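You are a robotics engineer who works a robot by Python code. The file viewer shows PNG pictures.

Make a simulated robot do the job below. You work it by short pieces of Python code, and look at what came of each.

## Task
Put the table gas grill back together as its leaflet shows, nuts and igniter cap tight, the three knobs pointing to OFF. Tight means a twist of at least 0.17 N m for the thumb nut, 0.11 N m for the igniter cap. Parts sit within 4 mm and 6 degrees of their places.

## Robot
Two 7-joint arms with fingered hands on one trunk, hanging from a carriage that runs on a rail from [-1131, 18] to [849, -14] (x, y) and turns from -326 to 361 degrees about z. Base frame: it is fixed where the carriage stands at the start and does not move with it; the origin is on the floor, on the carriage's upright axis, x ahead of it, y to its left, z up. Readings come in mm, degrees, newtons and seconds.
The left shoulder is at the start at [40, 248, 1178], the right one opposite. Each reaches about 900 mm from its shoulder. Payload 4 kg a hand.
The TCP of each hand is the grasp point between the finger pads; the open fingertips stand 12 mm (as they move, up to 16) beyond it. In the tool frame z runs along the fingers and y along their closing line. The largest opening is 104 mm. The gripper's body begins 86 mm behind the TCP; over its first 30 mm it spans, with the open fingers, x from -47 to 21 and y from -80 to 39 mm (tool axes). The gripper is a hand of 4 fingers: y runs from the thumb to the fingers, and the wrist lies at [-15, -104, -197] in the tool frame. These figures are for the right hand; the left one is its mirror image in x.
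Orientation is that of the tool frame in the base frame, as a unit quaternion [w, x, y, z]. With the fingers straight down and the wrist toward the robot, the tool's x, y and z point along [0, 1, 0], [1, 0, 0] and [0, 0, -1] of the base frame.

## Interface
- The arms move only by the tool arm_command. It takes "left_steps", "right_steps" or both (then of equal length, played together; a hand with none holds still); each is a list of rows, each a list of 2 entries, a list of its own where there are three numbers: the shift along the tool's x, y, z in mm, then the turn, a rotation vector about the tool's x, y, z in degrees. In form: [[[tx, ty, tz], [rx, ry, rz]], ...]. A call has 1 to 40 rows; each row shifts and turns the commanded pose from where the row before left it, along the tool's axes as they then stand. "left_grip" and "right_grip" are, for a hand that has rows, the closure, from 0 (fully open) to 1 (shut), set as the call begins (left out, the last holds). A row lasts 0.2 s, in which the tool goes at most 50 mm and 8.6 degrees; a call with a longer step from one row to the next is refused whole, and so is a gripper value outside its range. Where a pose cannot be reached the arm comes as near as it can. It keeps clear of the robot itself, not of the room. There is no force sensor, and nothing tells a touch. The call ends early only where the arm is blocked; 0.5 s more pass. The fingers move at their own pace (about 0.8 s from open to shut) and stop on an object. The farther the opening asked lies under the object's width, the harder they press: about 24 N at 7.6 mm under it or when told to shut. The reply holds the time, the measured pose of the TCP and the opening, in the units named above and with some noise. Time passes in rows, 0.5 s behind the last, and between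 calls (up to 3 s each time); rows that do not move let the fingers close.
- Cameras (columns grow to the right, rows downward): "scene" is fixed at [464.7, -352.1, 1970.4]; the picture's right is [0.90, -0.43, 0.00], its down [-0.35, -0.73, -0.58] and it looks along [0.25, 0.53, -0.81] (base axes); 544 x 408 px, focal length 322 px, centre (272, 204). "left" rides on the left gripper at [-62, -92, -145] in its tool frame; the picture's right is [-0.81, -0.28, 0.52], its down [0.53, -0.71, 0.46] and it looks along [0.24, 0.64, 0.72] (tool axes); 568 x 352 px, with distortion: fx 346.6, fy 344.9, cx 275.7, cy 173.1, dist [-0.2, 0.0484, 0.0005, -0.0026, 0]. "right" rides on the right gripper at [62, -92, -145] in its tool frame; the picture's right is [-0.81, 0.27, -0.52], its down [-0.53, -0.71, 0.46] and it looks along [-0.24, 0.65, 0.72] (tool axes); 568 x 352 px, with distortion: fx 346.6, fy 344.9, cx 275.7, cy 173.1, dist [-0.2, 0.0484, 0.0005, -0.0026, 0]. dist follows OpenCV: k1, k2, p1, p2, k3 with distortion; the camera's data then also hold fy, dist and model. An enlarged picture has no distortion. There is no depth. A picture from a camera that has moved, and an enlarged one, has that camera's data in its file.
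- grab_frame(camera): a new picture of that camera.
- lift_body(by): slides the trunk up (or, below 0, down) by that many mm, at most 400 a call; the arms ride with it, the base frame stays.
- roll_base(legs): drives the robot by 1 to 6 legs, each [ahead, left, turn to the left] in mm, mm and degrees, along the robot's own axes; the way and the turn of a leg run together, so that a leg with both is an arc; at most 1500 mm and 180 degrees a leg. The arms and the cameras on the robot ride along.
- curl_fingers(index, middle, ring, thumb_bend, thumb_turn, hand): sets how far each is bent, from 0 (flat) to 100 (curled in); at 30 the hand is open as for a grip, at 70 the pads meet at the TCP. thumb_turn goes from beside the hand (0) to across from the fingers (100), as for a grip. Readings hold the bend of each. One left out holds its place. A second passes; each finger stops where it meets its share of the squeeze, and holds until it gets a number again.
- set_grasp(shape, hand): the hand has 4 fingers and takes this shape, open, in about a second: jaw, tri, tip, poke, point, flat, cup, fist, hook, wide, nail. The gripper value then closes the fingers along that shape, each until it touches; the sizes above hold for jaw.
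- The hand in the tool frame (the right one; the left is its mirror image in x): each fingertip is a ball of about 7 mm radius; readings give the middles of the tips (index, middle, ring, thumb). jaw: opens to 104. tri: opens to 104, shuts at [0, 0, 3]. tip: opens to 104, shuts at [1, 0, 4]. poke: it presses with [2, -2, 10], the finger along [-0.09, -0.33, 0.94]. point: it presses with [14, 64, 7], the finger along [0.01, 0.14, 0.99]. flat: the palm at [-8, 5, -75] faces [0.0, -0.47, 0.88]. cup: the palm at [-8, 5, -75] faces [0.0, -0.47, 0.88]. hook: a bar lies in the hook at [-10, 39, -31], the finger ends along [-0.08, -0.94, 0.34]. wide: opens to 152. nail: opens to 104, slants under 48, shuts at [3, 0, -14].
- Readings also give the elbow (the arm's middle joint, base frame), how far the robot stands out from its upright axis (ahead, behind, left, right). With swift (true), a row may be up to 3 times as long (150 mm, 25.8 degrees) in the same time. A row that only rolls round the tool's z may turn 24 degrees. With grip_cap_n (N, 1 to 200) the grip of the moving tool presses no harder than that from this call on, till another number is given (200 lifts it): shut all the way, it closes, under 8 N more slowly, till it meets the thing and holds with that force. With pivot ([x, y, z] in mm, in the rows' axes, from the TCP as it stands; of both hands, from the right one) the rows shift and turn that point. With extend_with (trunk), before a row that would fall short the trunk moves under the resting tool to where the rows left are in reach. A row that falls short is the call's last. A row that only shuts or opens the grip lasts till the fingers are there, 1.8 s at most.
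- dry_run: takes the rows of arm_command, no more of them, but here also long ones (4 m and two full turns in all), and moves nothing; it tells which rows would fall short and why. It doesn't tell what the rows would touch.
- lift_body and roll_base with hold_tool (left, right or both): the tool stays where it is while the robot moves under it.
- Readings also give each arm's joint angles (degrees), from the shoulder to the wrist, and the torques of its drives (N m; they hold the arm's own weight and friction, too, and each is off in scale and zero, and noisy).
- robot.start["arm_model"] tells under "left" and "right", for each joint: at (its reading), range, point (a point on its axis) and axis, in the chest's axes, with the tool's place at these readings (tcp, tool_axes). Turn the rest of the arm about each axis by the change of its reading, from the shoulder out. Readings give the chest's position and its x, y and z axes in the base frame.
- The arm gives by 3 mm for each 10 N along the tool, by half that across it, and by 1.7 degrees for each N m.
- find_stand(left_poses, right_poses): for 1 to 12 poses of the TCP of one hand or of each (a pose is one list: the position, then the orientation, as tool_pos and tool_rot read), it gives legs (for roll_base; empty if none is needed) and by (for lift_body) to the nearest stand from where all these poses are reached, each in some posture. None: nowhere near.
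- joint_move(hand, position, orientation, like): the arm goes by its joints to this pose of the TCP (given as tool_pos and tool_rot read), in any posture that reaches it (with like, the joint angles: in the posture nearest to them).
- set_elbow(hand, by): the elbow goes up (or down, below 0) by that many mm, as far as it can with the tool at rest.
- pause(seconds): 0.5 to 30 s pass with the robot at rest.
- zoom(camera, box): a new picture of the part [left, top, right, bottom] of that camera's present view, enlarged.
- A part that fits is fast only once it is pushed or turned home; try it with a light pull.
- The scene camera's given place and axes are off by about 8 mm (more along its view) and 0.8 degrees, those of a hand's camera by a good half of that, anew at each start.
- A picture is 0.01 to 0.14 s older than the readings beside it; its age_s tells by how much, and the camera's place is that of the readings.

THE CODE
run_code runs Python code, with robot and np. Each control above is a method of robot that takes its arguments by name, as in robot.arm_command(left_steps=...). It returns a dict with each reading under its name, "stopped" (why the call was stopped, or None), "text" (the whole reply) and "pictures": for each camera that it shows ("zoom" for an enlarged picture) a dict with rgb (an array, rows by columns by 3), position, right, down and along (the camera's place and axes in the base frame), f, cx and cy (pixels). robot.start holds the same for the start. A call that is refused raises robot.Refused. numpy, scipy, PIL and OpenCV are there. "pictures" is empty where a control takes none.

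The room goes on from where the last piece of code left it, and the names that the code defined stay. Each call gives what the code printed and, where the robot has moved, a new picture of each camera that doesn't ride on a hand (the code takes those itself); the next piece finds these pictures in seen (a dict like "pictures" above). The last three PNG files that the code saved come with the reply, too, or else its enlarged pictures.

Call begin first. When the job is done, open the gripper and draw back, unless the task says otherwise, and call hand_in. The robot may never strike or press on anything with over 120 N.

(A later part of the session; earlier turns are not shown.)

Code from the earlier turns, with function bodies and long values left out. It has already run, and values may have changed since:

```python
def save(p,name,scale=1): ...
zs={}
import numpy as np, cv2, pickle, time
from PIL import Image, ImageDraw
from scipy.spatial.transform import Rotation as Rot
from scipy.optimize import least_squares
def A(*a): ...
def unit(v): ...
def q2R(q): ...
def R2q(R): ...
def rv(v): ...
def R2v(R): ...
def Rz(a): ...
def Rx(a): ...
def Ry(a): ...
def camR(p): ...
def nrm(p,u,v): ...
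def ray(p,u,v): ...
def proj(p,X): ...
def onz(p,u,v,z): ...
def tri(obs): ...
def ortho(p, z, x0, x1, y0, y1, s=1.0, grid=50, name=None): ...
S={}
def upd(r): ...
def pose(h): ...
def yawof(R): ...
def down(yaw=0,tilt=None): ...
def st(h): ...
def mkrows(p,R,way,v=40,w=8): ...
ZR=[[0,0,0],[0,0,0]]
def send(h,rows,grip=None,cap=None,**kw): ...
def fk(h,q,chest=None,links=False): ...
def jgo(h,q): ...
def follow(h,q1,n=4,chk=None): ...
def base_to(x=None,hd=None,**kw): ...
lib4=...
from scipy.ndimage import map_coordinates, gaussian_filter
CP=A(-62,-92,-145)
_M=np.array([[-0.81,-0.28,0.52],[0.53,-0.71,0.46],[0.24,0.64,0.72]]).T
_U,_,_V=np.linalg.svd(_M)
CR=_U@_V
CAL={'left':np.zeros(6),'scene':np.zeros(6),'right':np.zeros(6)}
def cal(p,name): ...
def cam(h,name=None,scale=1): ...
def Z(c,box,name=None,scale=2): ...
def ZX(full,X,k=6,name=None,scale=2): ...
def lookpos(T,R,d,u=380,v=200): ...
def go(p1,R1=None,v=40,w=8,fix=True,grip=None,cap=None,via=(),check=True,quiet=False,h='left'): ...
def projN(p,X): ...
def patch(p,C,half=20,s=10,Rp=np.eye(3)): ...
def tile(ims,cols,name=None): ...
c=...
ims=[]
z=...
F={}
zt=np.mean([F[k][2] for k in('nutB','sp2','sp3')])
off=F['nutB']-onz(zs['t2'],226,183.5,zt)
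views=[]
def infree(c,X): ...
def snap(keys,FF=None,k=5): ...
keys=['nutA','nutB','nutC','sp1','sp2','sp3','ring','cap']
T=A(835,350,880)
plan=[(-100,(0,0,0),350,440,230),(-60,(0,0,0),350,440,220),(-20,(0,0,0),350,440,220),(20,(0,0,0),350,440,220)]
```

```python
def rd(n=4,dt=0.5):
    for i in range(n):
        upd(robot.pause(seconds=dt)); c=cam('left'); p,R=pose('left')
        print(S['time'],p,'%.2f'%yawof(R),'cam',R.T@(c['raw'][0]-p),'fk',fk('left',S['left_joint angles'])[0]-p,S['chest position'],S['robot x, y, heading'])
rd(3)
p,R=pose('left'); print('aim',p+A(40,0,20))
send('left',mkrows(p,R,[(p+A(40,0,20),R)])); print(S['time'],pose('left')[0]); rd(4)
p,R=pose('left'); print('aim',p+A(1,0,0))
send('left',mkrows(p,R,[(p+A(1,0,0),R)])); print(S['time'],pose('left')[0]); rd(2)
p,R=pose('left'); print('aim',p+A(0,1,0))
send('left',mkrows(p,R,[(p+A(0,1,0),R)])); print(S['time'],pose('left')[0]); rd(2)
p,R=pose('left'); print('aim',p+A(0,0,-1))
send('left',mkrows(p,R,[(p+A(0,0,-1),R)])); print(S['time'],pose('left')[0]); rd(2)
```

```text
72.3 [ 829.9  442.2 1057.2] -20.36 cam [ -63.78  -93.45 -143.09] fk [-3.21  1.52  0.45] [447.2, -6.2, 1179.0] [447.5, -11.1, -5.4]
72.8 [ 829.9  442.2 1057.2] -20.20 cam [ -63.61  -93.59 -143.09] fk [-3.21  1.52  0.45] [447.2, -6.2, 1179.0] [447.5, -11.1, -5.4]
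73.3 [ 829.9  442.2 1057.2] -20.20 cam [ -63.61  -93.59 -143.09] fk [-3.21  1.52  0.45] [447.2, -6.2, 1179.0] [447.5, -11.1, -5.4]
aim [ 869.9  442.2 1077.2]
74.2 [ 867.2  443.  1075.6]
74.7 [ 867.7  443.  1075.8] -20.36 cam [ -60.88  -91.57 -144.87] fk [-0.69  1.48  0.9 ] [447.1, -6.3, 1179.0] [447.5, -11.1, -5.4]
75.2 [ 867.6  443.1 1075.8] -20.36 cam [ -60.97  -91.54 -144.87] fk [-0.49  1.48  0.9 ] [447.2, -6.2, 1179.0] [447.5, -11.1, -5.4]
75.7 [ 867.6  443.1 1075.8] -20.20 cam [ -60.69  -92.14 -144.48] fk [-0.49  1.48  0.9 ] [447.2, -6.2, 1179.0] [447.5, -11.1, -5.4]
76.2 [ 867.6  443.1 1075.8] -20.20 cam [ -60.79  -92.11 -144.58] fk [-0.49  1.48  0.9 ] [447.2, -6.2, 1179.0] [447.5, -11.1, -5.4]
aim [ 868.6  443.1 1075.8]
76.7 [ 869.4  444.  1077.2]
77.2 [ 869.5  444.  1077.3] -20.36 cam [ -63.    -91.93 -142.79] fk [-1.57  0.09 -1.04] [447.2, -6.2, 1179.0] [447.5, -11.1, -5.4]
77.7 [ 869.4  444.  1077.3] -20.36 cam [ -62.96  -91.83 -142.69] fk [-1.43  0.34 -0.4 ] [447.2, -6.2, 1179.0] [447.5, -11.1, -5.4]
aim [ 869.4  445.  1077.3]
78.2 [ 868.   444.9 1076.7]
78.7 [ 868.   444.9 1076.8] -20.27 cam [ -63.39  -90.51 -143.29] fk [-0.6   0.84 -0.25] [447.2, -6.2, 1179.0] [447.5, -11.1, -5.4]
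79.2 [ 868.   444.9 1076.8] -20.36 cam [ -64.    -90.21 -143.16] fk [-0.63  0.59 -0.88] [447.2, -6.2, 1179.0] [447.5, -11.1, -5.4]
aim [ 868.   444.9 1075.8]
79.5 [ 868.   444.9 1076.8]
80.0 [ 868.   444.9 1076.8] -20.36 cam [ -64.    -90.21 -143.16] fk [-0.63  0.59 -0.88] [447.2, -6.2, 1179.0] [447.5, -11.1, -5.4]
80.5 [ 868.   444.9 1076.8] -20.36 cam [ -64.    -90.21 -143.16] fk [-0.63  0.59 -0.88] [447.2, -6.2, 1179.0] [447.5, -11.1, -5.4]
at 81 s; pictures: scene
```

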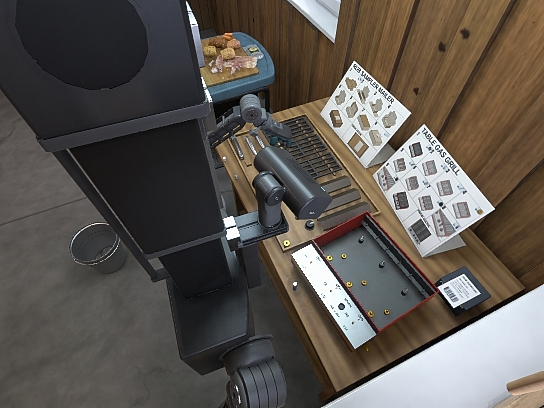

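```python
v1,v2,v3=views[1]['full'],views[2]['full'],views[3]['full']
man={'nutB':[(457,213),(458,222),(449,237)],'sp2':[(441,279),(404,262),(385,235)],'sp3':[(458,179),(484,195),(491,232)],'ring':[(364,182),(409,142),(469,138)],'cap':[(378,241),(379,199),(404,172)],'nutA':[(488,341),(396,334),(337,283)],'sp1':[(561,284),(486,342),(390,341)],'nutC':[(378,86),(487,62)]}
for k,l in man.items():
    X,e=tri([(v,*uv) for v,uv in zip((v1,v2,v3),l)]); print(k,X,e); F[k]=X
ims=[]
for v in views:
    for k in keys:
        ims.append(patch(v['z'][k],F[k],20,3.5) if k in v['z'] else np.zeros((10,10,3),'u1'))
tile(ims,8,'a.png');
```

```text
nutB [810.36 355.67 878.8 ] [0.29, 1.07, 0.89]
sp2 [862.21 391.33 873.12] [0.4, 1.01, 1.41]
sp3 [784.35 328.77 874.84] [0.5, 1.24, 0.93]
ring [856.28 260.54 878.71] [0.37, 1.3, 1.67]
cap [885.02 329.87 888.21] [0.68, 1.19, 0.56]
nutA [865.11 458.42 876.03] [0.17, 0.85, 0.81]
sp1 [788.88 461.03 873.8 ] [0.26, 0.85, 1.11]
nutC [758.74 165.78 877.38] [0.89, 0.89]
at 81 s; pictures: a.png
```

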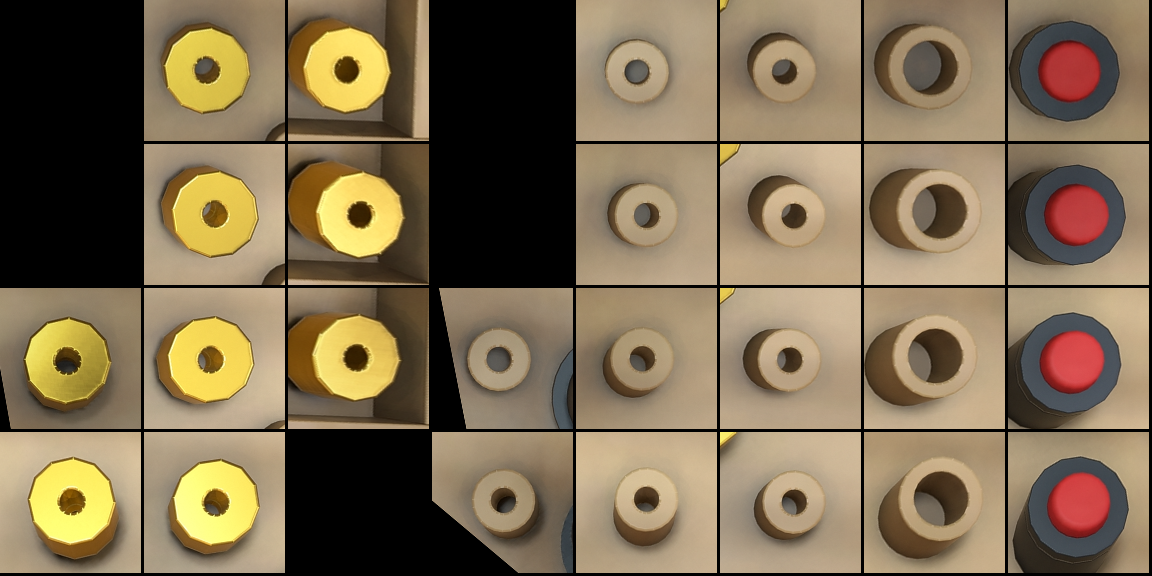

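```python
lib5 = r'''
CMD={}; LOG=[]
def resync(h='left'): CMD[h]=pose(h)
def send(h,rows,grip=None,cap=None,**kw):
    r=None
    for i in range(0,len(rows),40):
        a={h+'_steps':rows[i:i+40]}; a.update(kw)
        if grip is not None and i==0: a[h+'_grip']=float(grip)
        if cap is not None: a['grip_cap_n']=cap
        r=upd(robot.arm_command(**a))
        if r.get('stopped'): resync(h); break
        p,R=CMD[h]
        for t,w in rows[i:i+40]: p=p+R@A(t); R=R@rv(w)
        CMD[h]=(p,R); LOG.append((h,p,R)+pose(h))
    return r
def dev(h='left'):
    p,R=pose(h); pc,Rc=CMD[h]; return p-pc, R2v(R@Rc.T)
def st(h='left'):
    p,R=pose(h); t=np.degrees(np.arccos(np.clip(-R[2,2],-1,1)))
    e=dev(h) if h in CMD else (0,0)
    print('pos',p,'yaw %.1f tilt %.1f'%(yawof(R),t),'dev',np.round(e[0],1),np.round(e[1],1),'open',S[h+'_opening'],'q',np.round(S[h+'_joint angles']).astype(int).tolist(),'elb',np.round(S[h+'_elbow']).astype(int).tolist())
def go(p1,R1=None,v=40,w=8,grip=None,cap=None,via=(),check=True,quiet=False,h='left',hold=0):
    p,R=CMD[h]; R1=R if R1 is None else R1
    rows=mkrows(p,R,list(via)+[(A(p1),R1)],v,w)+[ZR]*hold
    if check and len(rows)<=40:
        d=robot.dry_run(**{h+'_steps':rows})['text']
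        if not d.startswith('every row'): raise RuntimeError('dry run: '+d)
    r=send(h,rows,grip,cap)
    if r.get('stopped'): st(h); raise RuntimeError('stopped')
    if not quiet: st(h)
    return r
def rel(d,**kw): return go(CMD[kw.get('h','left')][0]+A(d),**kw)
def circfit(p,C,radii,search=3.0,s=10,Rp=np.eye(3),show=None,tol=0.5):
    half=max(radii)+search+2.5
    im=patch(p,C,half,s,Rp); n=im.shape[0]//2
    f=gaussian_filter(im.astype('f4'),(1.2,1.2,0)); gy,gx=np.gradient(f,axis=(0,1))
    th=np.linspace(0,2*np.pi,72,endpoint=False); cs,sn=np.cos(th),np.sin(th)
    o=np.arange(-int(search*s),int(search*s)+1,2); OX,OY=np.meshgrid(o,o); sc=np.zeros(OX.shape)
    for r in radii:
        xi=np.round(n+OX[...,None]+r*s*cs).astype(int); yi=np.round(n+OY[...,None]+r*s*sn).astype(int)
        g=np.linalg.norm(gx[yi,xi]*cs[:,None]+gy[yi,xi]*sn[:,None],axis=-1)
        sc+=np.sqrt(g).mean(-1)
    i=np.unravel_index(sc.argmax(),sc.shape); cx,cy=n+OX[i],n+OY[i]
    pts=[]
    for j,r in enumerate(radii):
        rr=r*s+np.linspace(-tol*s,tol*s,21)
        X=cx+rr[None]*cs[:,None]; Y=cy+rr[None]*sn[:,None]
        g=np.sqrt(sum((map_coordinates(gx[...,c],[Y,X],order=1)*cs[:,None]+map_coordinates(gy[...,c],[Y,X],order=1)*sn[:,None])**2 for c in range(3)))
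        k=g.argmax(1)
        for a in range(72):
            if 0<k[a]<20 and g[a,k[a]]>1.0: pts.append((j,X[a,k[a]],Y[a,k[a]]))
    pts=np.array(pts)
    if len(pts)<12: return None
    J=pts[:,0].astype(int)
    fn=lambda x: np.concatenate([np.hypot(pts[:,1]-x[0],pts[:,2]-x[1])-x[2:][J],0.05*(x[2:]-A(radii)*s)])
    x=least_squares(fn,[cx,cy]+[r*s for r in radii],loss='cauchy',f_scale=0.12*s).x
    Cn=A(C)-(x[1]-n)/s*Rp[:,0]-(x[0]-n)/s*Rp[:,1]
    if show is not None:
        I=Image.fromarray(im); d=ImageDraw.Draw(I)
        for r in x[2:]:
            for a in th[::3]: d.point([(x[0]+r*np.cos(a)+u,x[1]+r*np.sin(a)+w) for u in(0,1) for w in (0,1)],fill=(0,255,0))
        d.line([x[0]-4,x[1],x[0]+4,x[1]],fill=(255,0,255)); d.line([x[0],x[1]-4,x[0],x[1]+4],fill=(255,0,255))
        show.append(np.asarray(I))
    return Cn,x[2:]/s,float((np.abs(fn(x))<0.2*s).sum()/(72*len(radii)))
'''
open('lib.py','a').write(lib5); exec(lib5)
def snap(keys,FF=None,k=5):
    FF=FF or F
    c=cam('left'); d={'full':c,'tool':pose('left'),'cmd':CMD['left'],'fk':fk('left',S['left_joint angles']),'q':A(S['left_joint angles']),'z':{}}
    for kk in keys:
        if infree(c,FF[kk]): d['z'][kk]=ZX(c,FF[kk],k)
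    views.append(d); return d
resync()
T=A(830,360,877)
R=down(-45); p=lookpos(T,R,280,440,200); go(p,R); snap(keys)
for d in [(1,0,0),(1,0,0),(-1,0,0),(-1,0,0),(0,1,0),(0,1,0),(0,-2,0),(0,0,-1),(0,0,-1),(0,0,2),(0.5,0,0),(0.5,0,0),(3,0,0),(-3,0,0)]:
    t0=S['time']; rel(d,check=False); snap(keys,k=6); print(S['time']-t0)
```

```text
pos [876.1 440.1 984.4] yaw -45.1 tilt 0.1 dev [ 1.1  1.2 -1.1] [-0.   0.1 -0.1] open 8.9 q [-35, 63, 52, 114, 96, -81, -35] elb [482, 542, 1064]
pos [877.4 439.4 985.2] yaw -45.0 tilt 0.3 dev [ 1.4  0.5 -0.3] [0.  0.3 0. ] open 8.9 q [-35, 64, 52, 114, 96, -80, -35] elb [481, 541, 1065]
0.5999999999999943
pos [878.5 440.  985.2] yaw -45.0 tilt 0.3 dev [ 1.5  1.1 -0.3] [0.  0.3 0. ] open 8.9 q [-35, 64, 51, 114, 96, -80, -35] elb [482, 541, 1067]
0.5
pos [876.5 437.8 986.5] yaw -45.0 tilt 0.3 dev [ 0.5 -1.1  1. ] [0.  0.3 0. ] open 8.9 q [-35, 63, 52, 114, 96, -80, -35] elb [481, 542, 1065]
0.6000000000000085
pos [876.4 439.5 984.1] yaw -45.0 tilt 0.3 dev [ 1.4  0.6 -1.4] [0.  0.3 0. ] open 8.9 q [-35, 63, 52, 115, 96, -81, -34] elb [484, 541, 1067]
0.3999999999999915
pos [877.2 438.8 985.1] yaw -45.0 tilt 0.3 dev [ 2.2 -1.1 -0.4] [0.  0.3 0. ] open 8.9 q [-35, 63, 52, 114, 96, -81, -35] elb [484, 541, 1067]
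0.5
pos [874.8 441.1 984.7] yaw -45.0 tilt 0.3 dev [-0.2  0.2 -0.8] [0.  0.3 0. ] open 8.9 q [-35, 63, 52, 114, 96, -81, -35] elb [479, 543, 1062]
0.7000000000000028
pos [875.2 438.  985.6] yaw -45.0 tilt 0.3 dev [ 0.2 -0.9  0.1] [0.  0.3 0. ] open 8.9 q [-35, 63, 52, 115, 96, -81, -34] elb [482, 539, 1066]
0.5999999999999943
pos [875.2 438.4 983.4] yaw -45.0 tilt 0.3 dev [ 0.2 -0.5 -1.1] [0.  0.3 0. ] open 8.9 q [-35, 63, 52, 115, 96, -81, -35] elb [480, 538, 1062]
0.4000000000000057
pos [875.2 438.4 983.4] yaw -45.0 tilt 0.3 dev [ 0.2 -0.5 -0.1] [0.  0.3 0. ] open 8.9 q [-35, 63, 52, 115, 96, -81, -35] elb [480, 538, 1062]
0.29999999999999716
pos [875.9 438.1 985.3] yaw -45.0 tilt 0.3 dev [ 0.9 -0.8 -0.2] [0.  0.3 0. ] open 8.9 q [-35, 63, 52, 115, 96, -81, -34] elb [482, 543, 1063]
0.7999999999999972
pos [876.  438.1 985.3] yaw -45.0 tilt 0.3 dev [ 0.5 -0.8 -0.2] [0.  0.3 0. ] open 8.9 q [-35, 63, 52, 115, 96, -81, -34] elb [482, 543, 1063]
0.30000000000001137
pos [877.5 438.5 986.7] yaw -45.0 tilt 0.3 dev [ 1.5 -0.4  1.2] [0.  0.3 0. ] open 8.9 q [-35, 63, 51, 115, 96, -80, -34] elb [482, 541, 1065]
0.5
pos [879.5 438.5 985.5] yaw -45.0 tilt 0.3 dev [ 0.5 -0.4 -0. ] [0.1 0.3 0. ] open 8.9 q [-34, 64, 51, 114, 96, -80, -34] elb [483, 540, 1067]
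0.6999999999999886
pos [875.3 437.9 985.4] yaw -45.0 tilt 0.4 dev [-0.7 -1.  -0.1] [0.1 0.4 0. ] open 8.9 q [-35, 63, 52, 115, 96, -81, -34] elb [480, 541, 1066]
0.5
at 89 s; pictures: scene, 307_zoom.png, 308_zoom.png, 309_zoom.png
```

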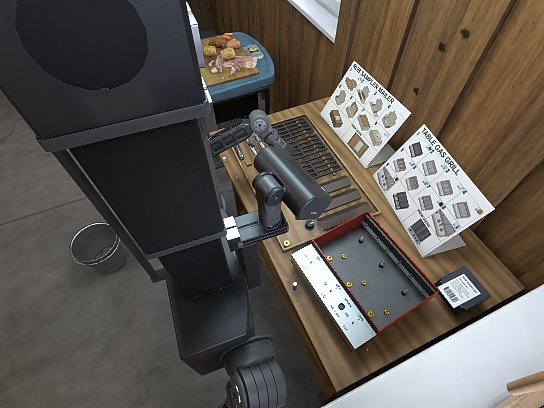

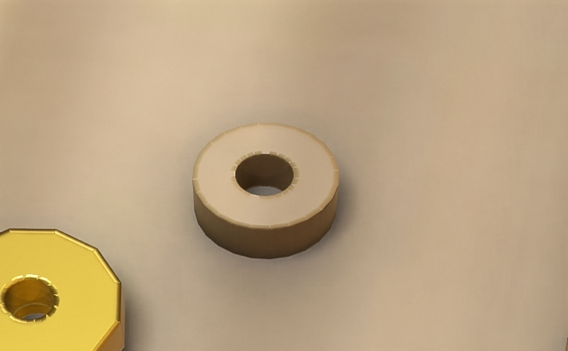

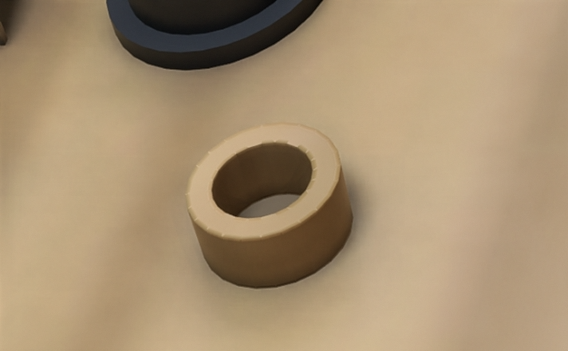

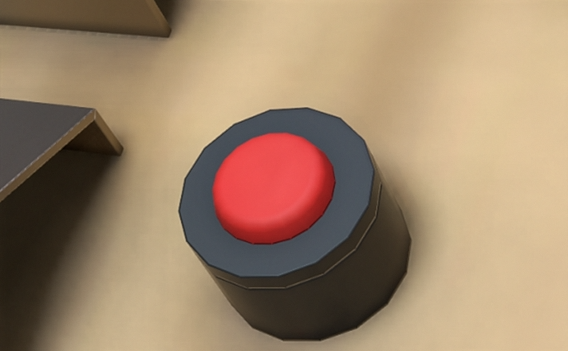

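```python
nsmall=len(views)
T=A(840,360,877)
def Rt(yaw,ax,ang): return rv(A(ax)*ang)@down(yaw)
plan=[(Rt(-60,(0,1,0),25),300,380,200),(Rt(-60,(0,1,0),-25),330,440,220),(Rt(-60,(1,0,0),25),330,440,220),(Rt(-60,(1,0,0),-25),330,380,200),(Rt(-100,(1,0,0),-20),340,420,160),(Rt(-130,(1,0,0),0),300,440,220),(Rt(-90,(0,1,0),-20),420,400,120),(Rt(-30,(0,1,0),15),400,480,250),(Rt(0,(0,1,0),20),330,500,260)]
for R,d,u,v in plan:
    p=lookpos(T,R,d,u,v); print(p)
    if p[2]<975: print('low'); continue
    try: go(p,R)
    except RuntimeError as e: print(str(e)[:200]); continue
    print(list(snap(keys)['z']))
RAD={'nutA':[3.7,12.0],'nutB':[3.7,12.0],'nutC':[3.7,12.0],'sp1':[3.6,9.0],'sp2':[3.6,9.0],'sp3':[3.6,9.0],'ring':[8.0,12.0],'cap':[9.0]}
def detect(vs,show=None):
    for v in vs:
        v['o']={}
        for k,z in v['z'].items():
            r=circfit(z,F[k],RAD[k],show=show,s=8,search=3.5)
            if r is not None: v['o'][k]=(proj(z,r[0]),r[1],r[2])
sh=[]; detect(views[:5]+views[nsmall:],sh); detect(views[5:nsmall])
tile([cv2.resize(i,(128,128),interpolation=cv2.INTER_AREA) for i in sh],10,'a.png')
for k in keys: print(k,np.median([v['o'][k][1] for v in views if k in v['o']],0),np.round([v['o'][k][2] for v in views if k in v['o']],1))
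```

```text
[905.27 431.69 975.85]
pos [904.5 431.  975.2] yaw -62.3 tilt 25.2 dev [-0.8 -0.7 -0.7] [-0.2  0.2  0.1] open 8.9 q [-38, 101, 30, 87, 131, -82, -50] elb [605, 544, 1220]
['nutA', 'nutB', 'nutC', 'sp1', 'sp2', 'sp3', 'ring', 'cap']
[ 822.94  429.02 1045.77]
pos [ 822.6  429.5 1043.7] yaw -62.1 tilt 25.1 dev [-0.3  0.5 -2.1] [ 0.1 -0.1  0.3] open 8.9 q [-28, 42, 65, 128, 100, -89, -58] elb [439, 485, 976]
['nutA', 'nutB', 'nutC', 'sp1', 'sp2', 'sp3', 'ring', 'cap']
[ 895.86  354.86 1051.33]
pos [ 896.3  353.3 1050.8] yaw -57.3 tilt 25.3 dev [ 0.4 -1.6 -0.5] [0.3 0.3 0.2] open 8.9 q [-29, 92, 43, 122, 94, -83, -24] elb [574, 554, 1200]
['nutA', 'nutB', 'sp1', 'sp2', 'sp3', 'ring', 'cap']
[849.15 496.48 971.58]
low
[951.54 470.09 990.33]
pos [953.2 468.5 989.2] yaw -101.0 tilt 20.1 dev [ 1.7 -1.6 -1.1] [-0.1  0.1 -0.4] open 8.9 q [-62, 110, 39, 58, 164, -99, -118] elb [661, 524, 1220]
['nutA', 'nutB', 'nutC', 'sp1', 'sp2', 'sp3', 'ring', 'cap']
[ 915.27  323.71 1009.43]
pos [ 916.4  324.  1008.9] yaw -130.2 tilt 0.2 dev [ 1.1  0.3 -0.5] [ 0.1  0.1 -0.2] open 8.9 q [-47, 116, 39, 93, 142, -90, -110] elb [666, 505, 1267]
['nutA', 'nutB', 'nutC', 'sp2', 'sp3', 'ring', 'cap']
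[ 884.07  524.89 1088.05]
pos [ 883.3  525.6 1085.9] yaw -89.8 tilt 19.7 dev [-0.8  0.7 -2.1] [0.1 0.3 0.2] open 8.9 q [-20, 73, 52, 91, 113, -103, -90] elb [528, 554, 1108]
['nutA', 'nutB', 'sp1', 'sp2', 'sp3', 'ring', 'cap']
[ 935.72  457.11 1097.28]
pos [ 937.3  455.6 1096.4] yaw -30.9 tilt 15.3 dev [ 1.6 -1.5 -0.9] [-0.1  0.3  0.1] open 8.9 q [-24, 93, 42, 94, 108, -86, -15] elb [573, 556, 1204]
['nutA', 'nutB', 'sp2', 'sp3', 'ring', 'cap']
[ 912.28  462.37 1034.88]
pos [ 914.8  461.5 1033.3] yaw 0.0 tilt 20.2 dev [ 2.5 -0.9 -1.6] [ 0.2  0.2 -0. ] open 8.9 q [-25, 84, 40, 107, 84, -90, 18] elb [556, 558, 1160]
['nutA', 'nutB', 'sp2', 'sp3', 'cap']
nutA [ 3.71 12.07] [0.6 0.7 0.6 0.6 0.6 0.6 0.7 0.6 0.7 0.6 0.7 0.7 0.7 0.7 0.6 0.6 0.7 0.7 0.5 0.7 0.7 0.6 0.8 0.6 0.6]
nutB [ 3.75 11.91] [0.7 0.8 0.8 0.7 0.8 0.8 0.8 0.8 0.8 0.8 0.8 0.8 0.8 0.8 0.8 0.8 0.8 0.8 0.8 0.8 0.7 0.6 0.7 0.8 0.7 0.8 0.8]
nutC [ 3.85 12.  ] [0.7 0.7 0.6 0.7 0.6 0.6 0.6 0.6 0.6 0.6 0.6 0.6 0.6 0.6 0.6 0.6 0.6 0.6 0.8 0.6 0.4 0.6]
sp1 [3.61 9.05] [0.9 0.8 0.9 0.8 0.8 1.  0.9]
sp2 [3.64 9.04] [0.8 0.7 0.8 0.8 0.8 0.8 0.8 0.8 0.8 0.8 0.8 0.8 0.8 0.8 0.8 0.8 0.8 0.8 0.8 0.8 0.8 0.8 0.8 0.9 0.8 0.7 0.8]
sp3 [3.61 9.05] [0.8 0.8 0.8 0.8 0.8 0.8 0.8 0.8 0.8 0.8 0.8 0.8 0.8 0.8 0.8 0.8 0.8 0.8 0.8 0.8 0.8 0.9 0.8 0.9 0.8 0.8 0.8]
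ring [ 7.83 12.03] [0.8 0.8 0.8 0.8 0.8 0.8 0.8 0.8 0.8 0.8 0.8 0.8 0.8 0.9 0.8 0.8 0.8 0.8 0.8 0.8 0.9 0.8 0.7 0.9 0.8 0.8]
cap [8.95] [1.  0.8 0.7 0.4 0.7 0.7 0.7 0.7 0.7 0.7 0.7 0.7 0.7 0.7 0.7 0.7 0.7 0.7 0.7 0.7 0.5 1.  0.5 0.8 0.5 1.  1. ]
at 103 s; pictures: scene, a.png
```

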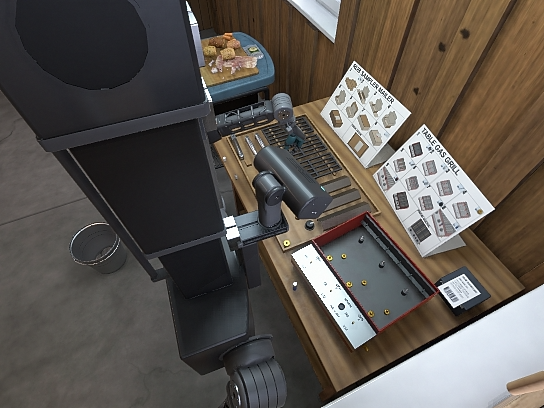

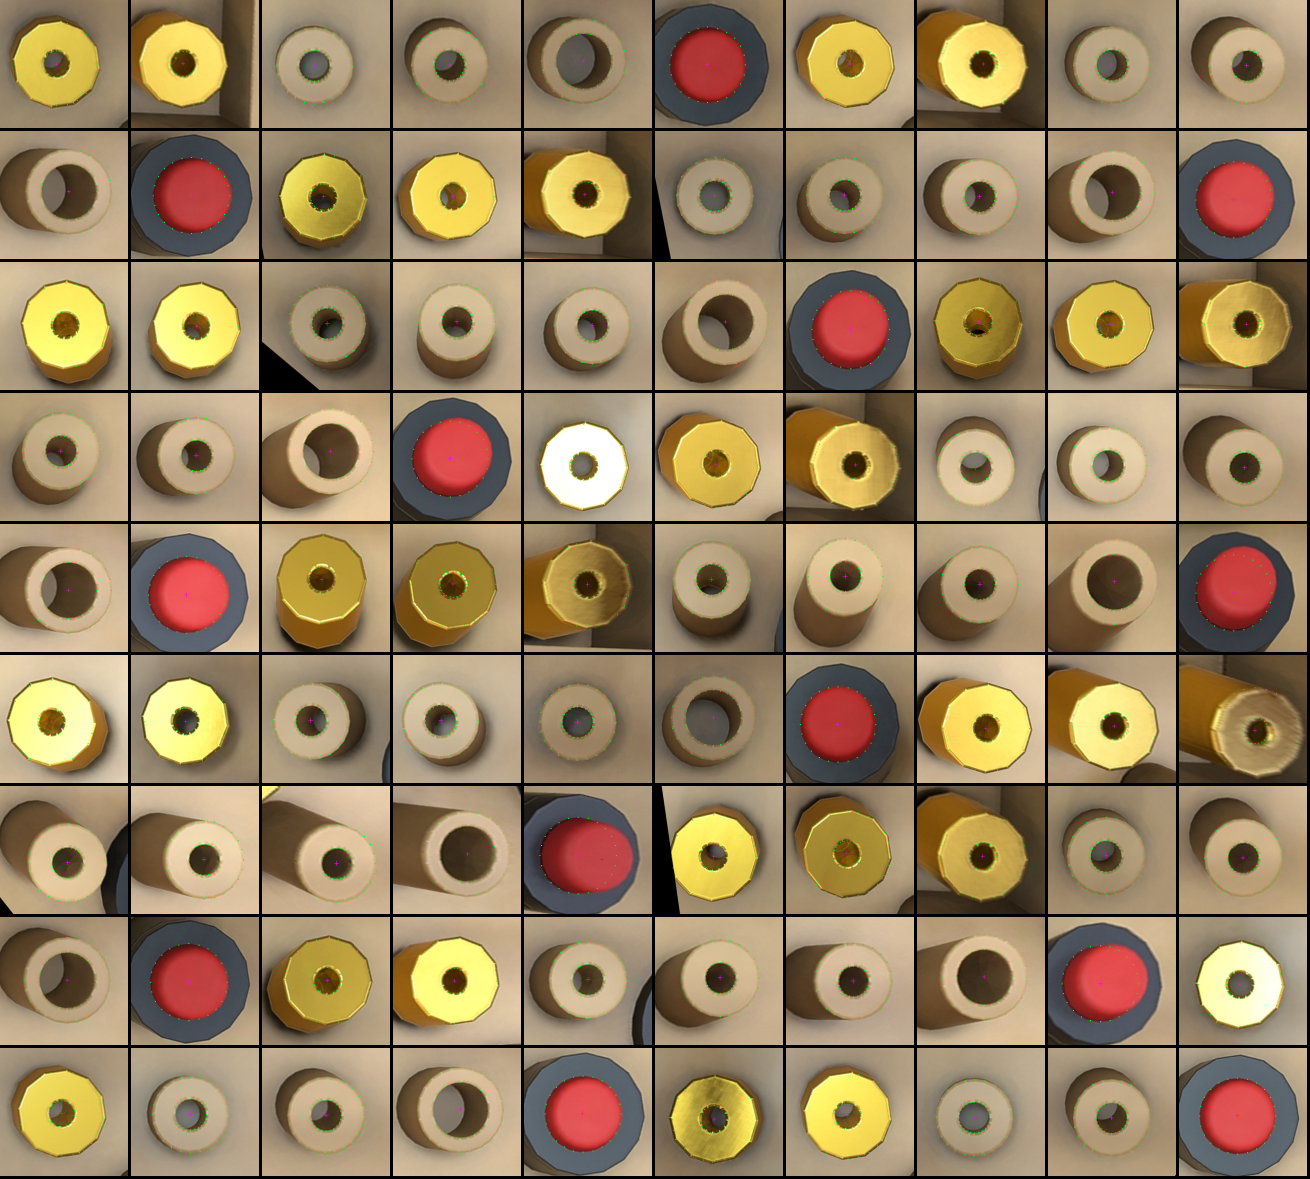

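```python
ks=[k for k in keys if k!='cap']
def obsdir(v,k): return unit(nrm(v['z'][k],*v['o'][k][0]))
OB=[(i,k,obsdir(v,k)) for i,v in enumerate(views) for k in v['o'] if k in ks]
def resid(x):
    d=x[:6]; P={k:x[6+3*j:9+3*j] for j,k in enumerate(ks)}; out=[]
    dR=rv(d[3:])
    for i,k,u in OB:
        p,R=views[i]['full']['raw']; o=p+R@d[:3]; c=(R@dR).T@(P[k]-o)
        out.append((c-u*(c@u)))
    return np.array(out)
x0=np.concatenate([np.zeros(6)]+[F[k] for k in ks])
sol=least_squares(lambda x:resid(x).ravel(),x0,loss='soft_l1',f_scale=0.3)
print(sol.x[:6]); print(sol.x[6:].reshape(-1,3))
rs=resid(sol.x)
for i in range(len(views)):
    m=np.array([r for r,o in zip(rs,OB) if o[0]==i]); print(i,m.mean(0),m.std(0))
J=sol.jac; print('sd',np.sqrt(np.diag(np.linalg.inv(J.T@J)))[:9]*rs.std()*1.2)
```

```text
[-0.91 -0.84 -0.73 -0.1  -0.1  -0.1 ]
[[864.21 459.39 881.81]
 [810.6  357.1  882.08]
 [760.28 169.53 882.87]
 [788.99 462.25 879.15]
 [861.99 393.51 878.98]
 [784.73 329.93 879.27]
 [857.53 261.44 882.67]]
0 [-0.06 -0.56  0.12] [0.2  0.2  0.06]
1 [ 1.3   0.38 -0.63] [0.12 0.24 0.22]
2 [-0.01 -0.24 -0.05] [0.1  0.28 0.12]
3 [-0.99  0.71  0.21] [0.26 0.21 0.21]
4 [ 0.45  0.07 -0.26] [0.07 0.14 0.06]
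5 [ 0.58 -1.32 -0.27] [0.16 0.24 0.37]
6 [-0.84 -0.32  0.43] [0.11 0.12 0.14]
7 [-0.48  0.56  0.35] [0.11 0.2  0.3 ]
8 [ 0.7   0.27 -0.36] [0.1  0.12 0.08]
9 [ 0.23  1.07 -0.07] [0.13 0.11 0.24]
10 [ 0.47  0.39 -0.1 ] [0.2  0.38 0.1 ]
11 [-0.24 -0.4   0.1 ] [0.05 0.11 0.07]
12 [ 0.45 -0.6  -0.33] [0.16 0.32 0.23]
13 [ 0.44 -0.56 -0.32] [0.16 0.32 0.21]
14 [-0.16  0.13  0.12] [0.08 0.14 0.08]
15 [-0.16  0.07  0.1 ] [0.06 0.08 0.06]
16 [-0.74 -0.06  0.45] [0.15 0.11 0.21]
17 [-0.61  0.97  0.27] [0.21 0.15 0.29]
18 [ 0.37 -0.13 -0.17] [0.15 0.09 0.03]
19 [-0.23 -0.37  0.13] [0.13 0.15 0.13]
20 [-0.32 -0.24  0.26] [0.36 0.18 0.2 ]
21 [-0.24 -0.3   0.1 ] [0.18 0.26 0.1 ]
22 [-0.55  0.3   0.3 ] [0.16 0.19 0.1 ]
23 [ 0.7   0.28 -0.28] [0.18 0.15 0.16]
24 [ 0.1  -0.14 -0.06] [0.1  0.08 0.06]
25 [ 0.51  0.31 -0.37] [0.05 0.07 0.05]
26 [ 0.01 -0.03 -0.  ] [0.04 0.18 0.08]
sd [0.69 0.68 0.88 0.11 0.11 0.09 0.32 0.32 0.69]
at 103 s; pictures: none, as the robot has not moved
```

```python
M0p=np.mean([v['tool'][1].T@(v['full']['raw'][0]-v['tool'][0]) for v in views],0)
M0R=Rot.from_matrix(np.array([v['tool'][1].T@v['full']['raw'][1] for v in views])).mean().as_matrix()
print('mount',M0p,M0R.T.round(4).tolist(), R2v(CR.T@M0R))
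print('cam-vs-tool sd',np.std([v['tool'][1].T@(v['full']['raw'][0]-v['tool'][0]) for v in views],0),np.std([R2v(M0R.T@v['tool'][1].T@v['full']['raw'][1]) for v in views],0))
nv=len(views)
def unpack(x):
    d=x[:6]; P={k:x[6+3*j:9+3*j] for j,k in enumerate(ks)}; e=x[6+3*len(ks):].reshape(nv,6)
    Tt=[(views[i]['tool'][0]+e[i,:3],rv(e[i,3:])@views[i]['tool'][1]) for i in range(nv)]
    return d,P,e,Tt
def resid2(x,parts=False):
    d,P,e,Tt=unpack(x); dR=rv(d[3:]); out=[]; pr=[]
    Cs=[]
    for i,(p,R) in enumerate(Tt):
        pc=p+R@M0p; Rc=R@M0R; g=views[i]['full']['raw']
        pr+= [e[i,:3]/0.8,e[i,3:]/0.12,(pc-g[0])/0.7,R2v(Rc@g[1].T)/0.12]
        Cs.append((pc+Rc@d[:3],Rc@dR))
    for i,k,u in OB:
        c=Cs[i][1].T@(P[k]-Cs[i][0]); out.append((c-u*(c@u))/0.06)
    if parts: return np.array(out)*0.06
    return np.concatenate([np.ravel(out),np.ravel(pr)])
x0=np.concatenate([sol.x,np.zeros(6*nv)])
sol2=least_squares(resid2,x0,loss='soft_l1',f_scale=2,max_nfev=30)
d,P,e,Tt=unpack(sol2.x); print(d); print(np.array(list(P.values()))); print('img rms',resid2(sol2.x,True).std())
J=sol2.jac; print('sd',np.sqrt(np.diag(np.linalg.inv(J.T@J)))[:9])
for i,v in enumerate(views):
    p,R=Tt[i]; g=v['full']['raw']
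    s='%2d read %s %s  cam %s %s'%(i,-e[i,:3],-e[i,3:],g[0]-p-R@M0p,R2v(g[1]@(R@M0R).T))
    if 'cmd' in v: s+='  true-cmd %s %s true-fk %s'%(p-v['cmd'][0],R2v(R@v['cmd'][1].T),p-v['fk'][0])
    print(s)
```

```text
mount [ -62.57  -91.66 -143.73] [[-0.81, -0.2749, 0.5179], [0.5331, -0.7132, 0.4551], [0.2443, 0.6447, 0.7243]] [-0.17 -0.12 -0.01]
cam-vs-tool sd [0.85 0.74 0.8 ] [0.06 0.07 0.09]
[-0.02 -1.91  0.64 -0.3  -0.18 -0.03]
[[864.4  458.77 881.68]
 [810.96 356.77 881.59]
 [761.15 169.64 881.67]
 [789.58 461.39 878.75]
 [862.19 393.14 878.72]
 [785.25 329.77 878.92]
 [857.89 261.58 882.01]]
img rms 0.046228993384179434
sd [0.54 0.45 0.83 0.08 0.06 0.08 0.31 0.35 0.68]
 0 read [ 0.44 -0.13  0.1 ] [-0.05  0.    0.05]  cam [-0.07 -0.36 -0.4 ] [ 0.04 -0.05 -0.04]
 1 read [ 1.05 -0.07  0.88] [-0.03  0.01 -0.05]  cam [ 0.07 -1.16 -0.78] [-0.1  -0.03  0.06]
 2 read [-0.62  0.7  -0.25] [ 0.03 -0.01  0.08]  cam [ 0.13 -0.11 -0.77] [0.02 0.04 0.05]
 3 read [ 1.9  -0.08 -0.32] [ 0.01  0.02 -0.08]  cam [-0.08 -0.56 -0.83] [-0.08  0.    0.01]
 4 read [ 0.35  0.46 -0.96] [-0.09 -0.07  0.06]  cam [ 0.89  0.03 -0.24] [-0.02  0.04 -0.06]  true-cmd [ 0.77  0.7  -0.18] [ 0.04  0.18 -0.14] true-fk [ 0.73 -0.41 -0.27]
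 5 read [-0.   -0.56  0.03] [-0.02  0.01 -0.01]  cam [ 0.45  1.74 -0.48] [-0.07  0.03  0.05]  true-cmd [ 1.42  1.01 -0.37] [0.04 0.24 0.03] true-fk [ 0.6  -1.07 -0.44]
 6 read [0.31 0.51 0.05] [-0.03  0.05 -0.  ]  cam [-0.74 -0.06 -0.29] [ 0.03  0.01 -0.08]  true-cmd [ 1.21  0.55 -0.39] [0.05 0.21 0.03] true-fk [ 0.23 -0.63 -0.72]
 7 read [-0.6  -1.08  1.08] [-0.08  0.03  0.02]  cam [-0.82 -0.18  0.88] [-0.02 -0.04 -0.04]  true-cmd [ 1.12 -0.06 -0.12] [0.1  0.23 0.01] true-fk [ 0.45 -0.74 -0.36]
 8 read [ 0.7   1.02 -0.97] [-0.02  0.01  0.01]  cam [ 0.76  0.09 -0.07] [-0.04 -0.05 -0.07]  true-cmd [ 0.72 -0.46 -0.47] [0.04 0.24 0.02] true-fk [ 0.33 -0.86 -0.58]
 9 read [ 1.14 -0.64 -0.05] [-0.02  0.02 -0.03]  cam [ 0.11 -0.59  0.75] [-0.05 -0.03 -0.  ]  true-cmd [ 1.08 -0.51 -0.39] [0.04 0.24 0.06] true-fk [ 0.41 -0.76 -0.33]
10 read [-0.63  0.41 -0.38] [-0.03  0.04 -0.04]  cam [0.09 0.48 1.26] [-0.06  0.01  0.07]  true-cmd [ 0.45 -0.25 -0.46] [0.04 0.22 0.07] true-fk [ 0.35 -0.75 -0.23]
11 read [-0.6  -0.66  0.45] [-0.04  0.    0.01]  cam [-0.17 -0.05 -0.28] [ 0.05  0.02 -0.01]  true-cmd [ 0.82 -0.28 -0.39] [0.05 0.25 0.02] true-fk [ 0.31 -0.68 -0.54]
12 read [-0.59 -0.29 -0.57] [0.02 0.01 0.  ]  cam [ 0.46 -0.3  -0.56] [ 0.15 -0.05 -0.05]  true-cmd [ 0.81 -0.25 -0.57] [0.   0.24 0.03] true-fk [ 0.67 -0.49 -0.72]
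13 read [-0.57 -0.33 -0.59] [ 0.    0.01 -0.01]  cam [ 0.48 -0.28 -0.59] [ 0.14 -0.05 -0.06]  true-cmd [ 0.79 -0.21  0.45] [0.02 0.24 0.04] true-fk [ 0.66 -0.45 -0.7 ]
14 read [ 0.01 -0.29 -0.18] [-0.03  0.05 -0.02]  cam [-0.04  0.14  0.18] [-0.06  0.06  0.03]  true-cmd [ 0.9  -0.55 -0.06] [0.04 0.21 0.05] true-fk [ 0.72 -0.67  0.  ]
15 read [-0.05 -0.35 -0.13] [-0.    0.02 -0.02]  cam [-0.18  0.02  0.08] [-0.03  0.02  0.02]  true-cmd [ 0.57 -0.49 -0.11] [0.02 0.24 0.05] true-fk [ 0.4  -0.56 -0.22]
16 read [0.68 0.55 1.23] [-0.02  0.02  0.  ]  cam [-0.95 -0.08  0.54] [ 0.05 -0.01 -0.06]  true-cmd [ 0.84 -0.99 -0.08] [0.04 0.24 0.02] true-fk [ 0.39 -0.37 -0.29]
17 read [0.19 0.41 0.17] [ 0.12  0.05 -0.04]  cam [-0.66 -1.33 -0.13] [-0.   -0.04 -0.  ]  true-cmd [ 0.33 -0.85 -0.22] [0.   0.25 0.06] true-fk [ 0.56 -0.46 -0.3 ]
18 read [-0.44 -0.35  0.16] [0.01 0.17 0.01]  cam [0.54 0.39 0.07] [-0.02  0.02 -0.05]  true-cmd [-0.24 -0.7  -0.3 ] [0.07 0.23 0.02] true-fk [ 0.58 -0.76 -0.42]
19 read [-0.35 -0.26 -0.21] [-0.01 -0.07  0.01]  cam [-0.7   0.36  0.23] [0.04 0.02 0.03]  true-cmd [-0.43 -0.43 -0.44] [-0.14  0.28  0.09] true-fk [ 0.15 -0.82 -0.72]
20 read [ 0.2   0.31 -0.46] [-0.06 -0.03  0.08]  cam [-0.35  0.82  0.56] [ 0.01  0.01 -0.1 ]  true-cmd [-0.54  0.17 -1.61] [ 0.13 -0.05  0.23] true-fk [ 0.14 -0.96 -0.7 ]
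21 read [-0.07 -0.95  0.58] [ 0.04 -0.05 -0.13]  cam [ 0.19  0.07 -0.89] [0.1  0.07 0.01]  true-cmd [ 0.51 -0.61 -1.11] [0.24 0.32 0.37] true-fk [ 0.82 -0.68 -0.42]
22 read [-0.52  0.11  0.17] [ 0.03 -0.14 -0.14]  cam [-0.41  0.6   1.25] [ 0.11  0.02 -0.01]  true-cmd [ 2.18 -1.7  -1.3 ] [-0.13  0.22 -0.24] true-fk [-0.57 -0.94 -0.11]
23 read [0.91 0.14 0.55] [-0.08 -0.01 -0.01]  cam [-0.23 -0.38  0.5 ] [-0.06  0.07  0.06]  true-cmd [ 0.21  0.15 -1.07] [ 0.22  0.08 -0.23] true-fk [-1.13 -1.1   0.24]
24 read [-0.39  0.5   0.03] [ 0.01 -0.02  0.15]  cam [ 0.28  0.86 -0.04] [-0.06  0.03  0.07]  true-cmd [-0.37  0.21 -2.17] [0.07 0.32 0.1 ] true-fk [-0.97 -1.23  0.65]
25 read [-0.43 -0.13 -0.24] [ 0.04 -0.04 -0.04]  cam [0.22 0.3  0.6 ] [ 0.03 -0.08 -0.  ]  true-cmd [ 2.02 -1.38 -0.64] [-0.12  0.38  0.11] true-fk [-0.69 -1.14 -0.53]
26 read [-0.2   0.43  0.06] [ 0.07 -0.03  0.12]  cam [-0.05  0.15 -0.11] [ 0.07 -0.01  0.15]  true-cmd [ 2.72 -1.3  -1.64] [ 0.09  0.23 -0.15] true-fk [-0.51 -1.09  0.47]
at 103 s; pictures: none, as the robot has not moved
```

```python
CAL['left']=d.copy()
for k in ks: F[k]=P[k].copy()
lib6 = r'''
def cal(p,name):
    q=dict(p); d=CAL[name]; pc=A(p['position']); R=camR(p); q['raw']=(pc,R); q['cam']=name
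    if name=='left':
        pt,Rt=pose('left'); pc=(pc+pt+Rt@M0p)/2; R=R@rv(R2v(R.T@Rt@M0R)/2)
    setpose(q,pc+R@d[:3],R@rv(d[3:]))
    return q
def setpose(q,p,R):
    q['position']=p; q['right'],q['down'],q['along']=R[:,0],R[:,1],R[:,2]
def toolof(q):
    d=CAL['left']; R=camR(q)@rv(d[3:]).T; p=q['position']-R@d[:3]; Rt=R@M0R.T
    return p-Rt@M0p,Rt
def mark(p,pts,name=None,scale=2,lines=()):
    I=Image.fromarray(p['rgb']); I=I.resize((int(I.width*scale),int(I.height*scale)),Image.LANCZOS); d=ImageDraw.Draw(I)
    for k,X in (pts.items() if isinstance(pts,dict) else enumerate(pts)):
        u,v=(proj(p,X)+0.5)*scale-0.5; d.line([u-4,v,u+4,v],fill=(0,255,0)); d.line([u,v-4,u,v+4],fill=(0,255,0))
        if isinstance(pts,dict): d.text((u+5,v+3),str(k),fill=(255,0,255))
    for L in lines:
        uv=(projN(p,np.array(L))+0.5)*scale-0.5; d.line([tuple(x) for x in uv],fill=(0,255,0))
    if name: I.save(name)
    return np.asarray(I)
def circ(C,r,Rp=np.eye(3),n=48):
    t=np.linspace(0,2*np.pi,n+1); return A(C)+r*np.cos(t)[:,None]*Rp[:,0]+r*np.sin(t)[:,None]*Rp[:,1]
'''
open('lib.py','a').write(lib6); exec(lib6)
# rough scene correction
sp={'nutA':(462,111),'nutB':(452,367),'sp1':(272,180),'sp2':(537,247),'sp3':(418,456),'ring':(699,522)}
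def scres(x):
    CAL['scene']=x; z=cal(zs['t2'],'scene')
    return np.concatenate([np.ravel([proj(z,F[k])-A(uv)/2+0.25 for k,uv in sp.items()])/0.5,x[:3]/8,x[3:]/0.8])
s=least_squares(scres,np.zeros(6)); print(s.x,scres(s.x)[:12])
Zs={k:cal(v,'scene') for k,v in zs.items()}
G={'so1':onz(Zs['g1'],206,287.5,905),'so2':onz(Zs['g2'],76,158,905),'so3':onz(Zs['g2'],212.5,334,905),'st1':onz(Zs['g1'],318,173,930),'st2':onz(Zs['g2'],192,35,930),'st3':onz(Zs['g2'],332,201,930),
   'ign':onz(Zs['g3'],281,170,960),'k2':onz(Zs['g3'],223,83,965),'k3':onz(Zs['g3'],345,257,965),'k1':onz(Zs['g1'],8.5,321,965),'cBL':onz(Zs['g1'],345,18,985),'cFL':onz(Zs['g1'],18,190,985),'cBR':onz(Zs['g2'],528,212,985),'cFR':onz(Zs['g3'],490,305,985)}
print(G)
gv=[]
R=down(-60); p=lookpos(A(900,-50,900),R,420,440,230); print(p)
p0=CMD['left'][0]
go(p,R,via=[(A(p0[0],p0[1]-50,1130),None)])
c=cam('left'); gv.append(c); mark(c,G,'a.png');
```

```text
[ 0.27 -0.91  1.97 -0.18 -0.54  0.26] [-0.16  0.2  -0.44 -0.36  0.38  0.65 -0.47 -0.52  0.28 -1.02  0.39  1.05]
{'so1': array([918.14,  20.27, 905.  ]), 'so2': array([926.65, -95.35, 905.  ]), 'so3': array([ 935.66, -210.99,  905.  ]), 'st1': array([1011.81,   47.86,  930.  ]), 'st2': array([1020.33,  -67.69,  930.  ]), 'st3': array([1029.11, -182.96,  930.  ]), 'ign': array([ 793.45, -143.47,  960.  ]), 'k2': array([788.75, -85.96, 965.  ]), 'k3': array([ 797.73, -201.12,  965.  ]), 'k1': array([780.48,  29.73, 965.  ]), 'cBL': array([1060.65,  110.85,  985.  ]), 'cFL': array([819.83,  92.28, 985.  ]), 'cBR': array([1087.52, -240.41,  985.  ]), 'cFR': array([ 847.32, -258.6 ,  985.  ])}
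[ 942.94   40.98 1147.01]
pos [ 943.8   41.1 1144.5] yaw -59.9 tilt 0.3 dev [ 0.9  0.1 -2.5] [ 0.3 -0.2  0.1] open 8.9 q [-46, 134, 64, 110, 119, -51, 2] elb [712, 434, 1340]
at 106 s; pictures: scene, a.png
```

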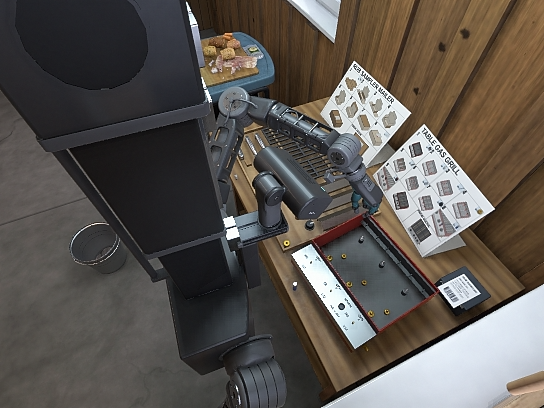

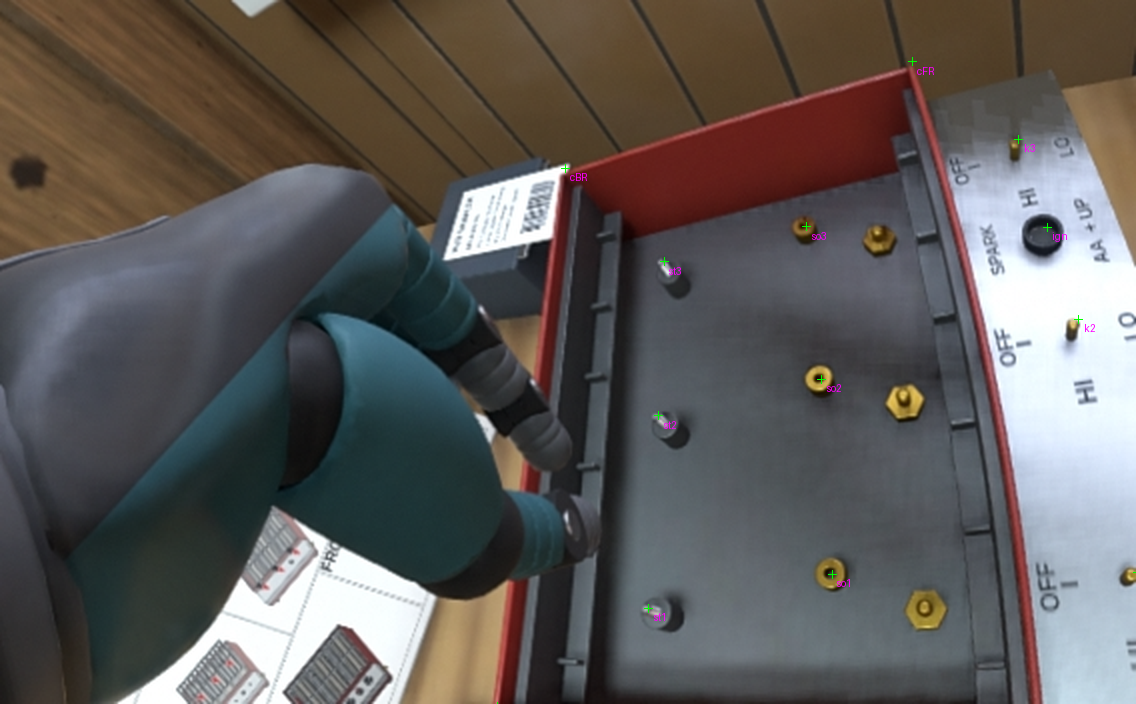

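```python
G['nz1']=onz(c,463,304,905); G['nz2']=onz(c,452,200,905); G['nz3']=onz(c,439,119,905)
for k in('k1','k2','k3','ign'): G[k][2]-=4
for k in('cBL','cFL','cBR','cFR'): G[k][2]-=4
gk=list(G)
nG=len(views); snap(gk,G)
plan=[(down(-100),A(930,20,900),400,440,230),(down(-90),A(930,-140,900),370,440,230),(down(-25),A(900,-80,900),400,450,230),(Rt(-20,(0,1,0),-15),A(950,-60,900),420,430,200),(Rt(-60,(0,1,0),20),A(860,-110,930),370,430,200),(Rt(-60,(0,1,0),20),A(860,20,930),350,430,200),(down(10),A(960,0,930),380,430,200)]
for R,T,dd,u,v in plan:
    p=lookpos(T,R,dd,u,v); print(p)
    if p[2]<1030: print('low'); continue
    try: go(p,R)
    except RuntimeError as e: print(str(e)[:200]); continue
    print(list(snap(gk,G)['z']))
tile([v['full']['rgb'] for v in views[nG:]],2,'a.png')
ims=[]
for v in views[nG:]:
    for k in ['so1','so2','so3','nz1','nz2','nz3','st1','st2','st3','k1','k2','k3','ign']:
        ims.append(patch(v['z'][k],G[k],17,3) if k in v['z'] else np.zeros((10,10,3),'u1'))
tile(ims,13,'b.png');
```

```text
[1019.17   55.26 1128.35]
pos [1020.3   54.9 1127.7] yaw -100.1 tilt 0.3 dev [ 1.1 -0.4 -0.6] [-0.1  0.2 -0.1] open 8.9 q [-66, 144, 76, 76, 140, -74, -59] elb [784, 378, 1287]
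['so1', 'so2', 'so3', 'st1', 'ign', 'k2', 'k3', 'k1', 'cFR', 'nz1', 'nz2', 'nz3']
[1010.22 -100.46 1100.35]
dry run: left hand would fall short: row 1, 2, 3, 4 (row 1: joint 1, 2 at its end (1 is at the shoulder); short by 11.0 mm and 1.0 degrees; another posture of the arm reaches the last pose; with exten
[ 896.41   20.7  1129.48]
pos [ 898.4   19.5 1127.5] yaw -24.9 tilt 0.2 dev [ 2.  -1.2 -2. ] [-0.  -0.2  0.1] open 8.9 q [-33, 142, 57, 125, 96, -54, 64] elb [686, 399, 1396]
['so1', 'so2', 'so3', 'st2', 'st3', 'k2', 'cBR', 'nz1', 'nz2', 'nz3']
[ 840.91   56.12 1112.79]
dry run: left hand would fall short: row 2 (row 2: joint 4 at its end (1 is at the shoulder); short by 10.0 mm and 2.0 degrees; the last pose is in reach with the trunk moved by -50.0 mm; with extend_
[ 965.58   -8.95 1092.37]
pos [ 967.   -10.3 1090.2] yaw -61.8 tilt 20.2 dev [ 1.4 -1.3 -2.2] [ 0.1  0.2 -0.3] open 8.9 q [-64, 146, 72, 90, 129, -62, -2] elb [786, 370, 1291]
['so1', 'so2', 'so3', 'st3', 'ign', 'k2', 'k3', 'cBR', 'cFR', 'nz2', 'nz3']
[ 962.25  112.96 1074.38]
pos [ 963.9  114.9 1071.4] yaw -61.5 tilt 20.0 dev [ 1.6  1.9 -3. ] [0. 0. 0.] open 8.9 q [-56, 131, 60, 97, 134, -62, -15] elb [731, 446, 1294]
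['so1', 'so2', 'so3', 'st2', 'st3', 'ign', 'k2', 'k3', 'k1', 'cFL', 'nz1', 'nz2', 'nz3']
[ 875.66   75.57 1127.7 ]
pos [ 878.3   73.5 1126.8] yaw 10.2 tilt 0.2 dev [ 2.6 -2.1 -0.9] [0.2 0.  0.2] open 8.9 q [-29, 143, 58, 130, 95, -75, 98] elb [675, 398, 1412]
['so1', 'so2', 'st1', 'st2', 'st3', 'cBL', 'nz1', 'nz2']
at 116 s; pictures: scene, a.png, b.png
```

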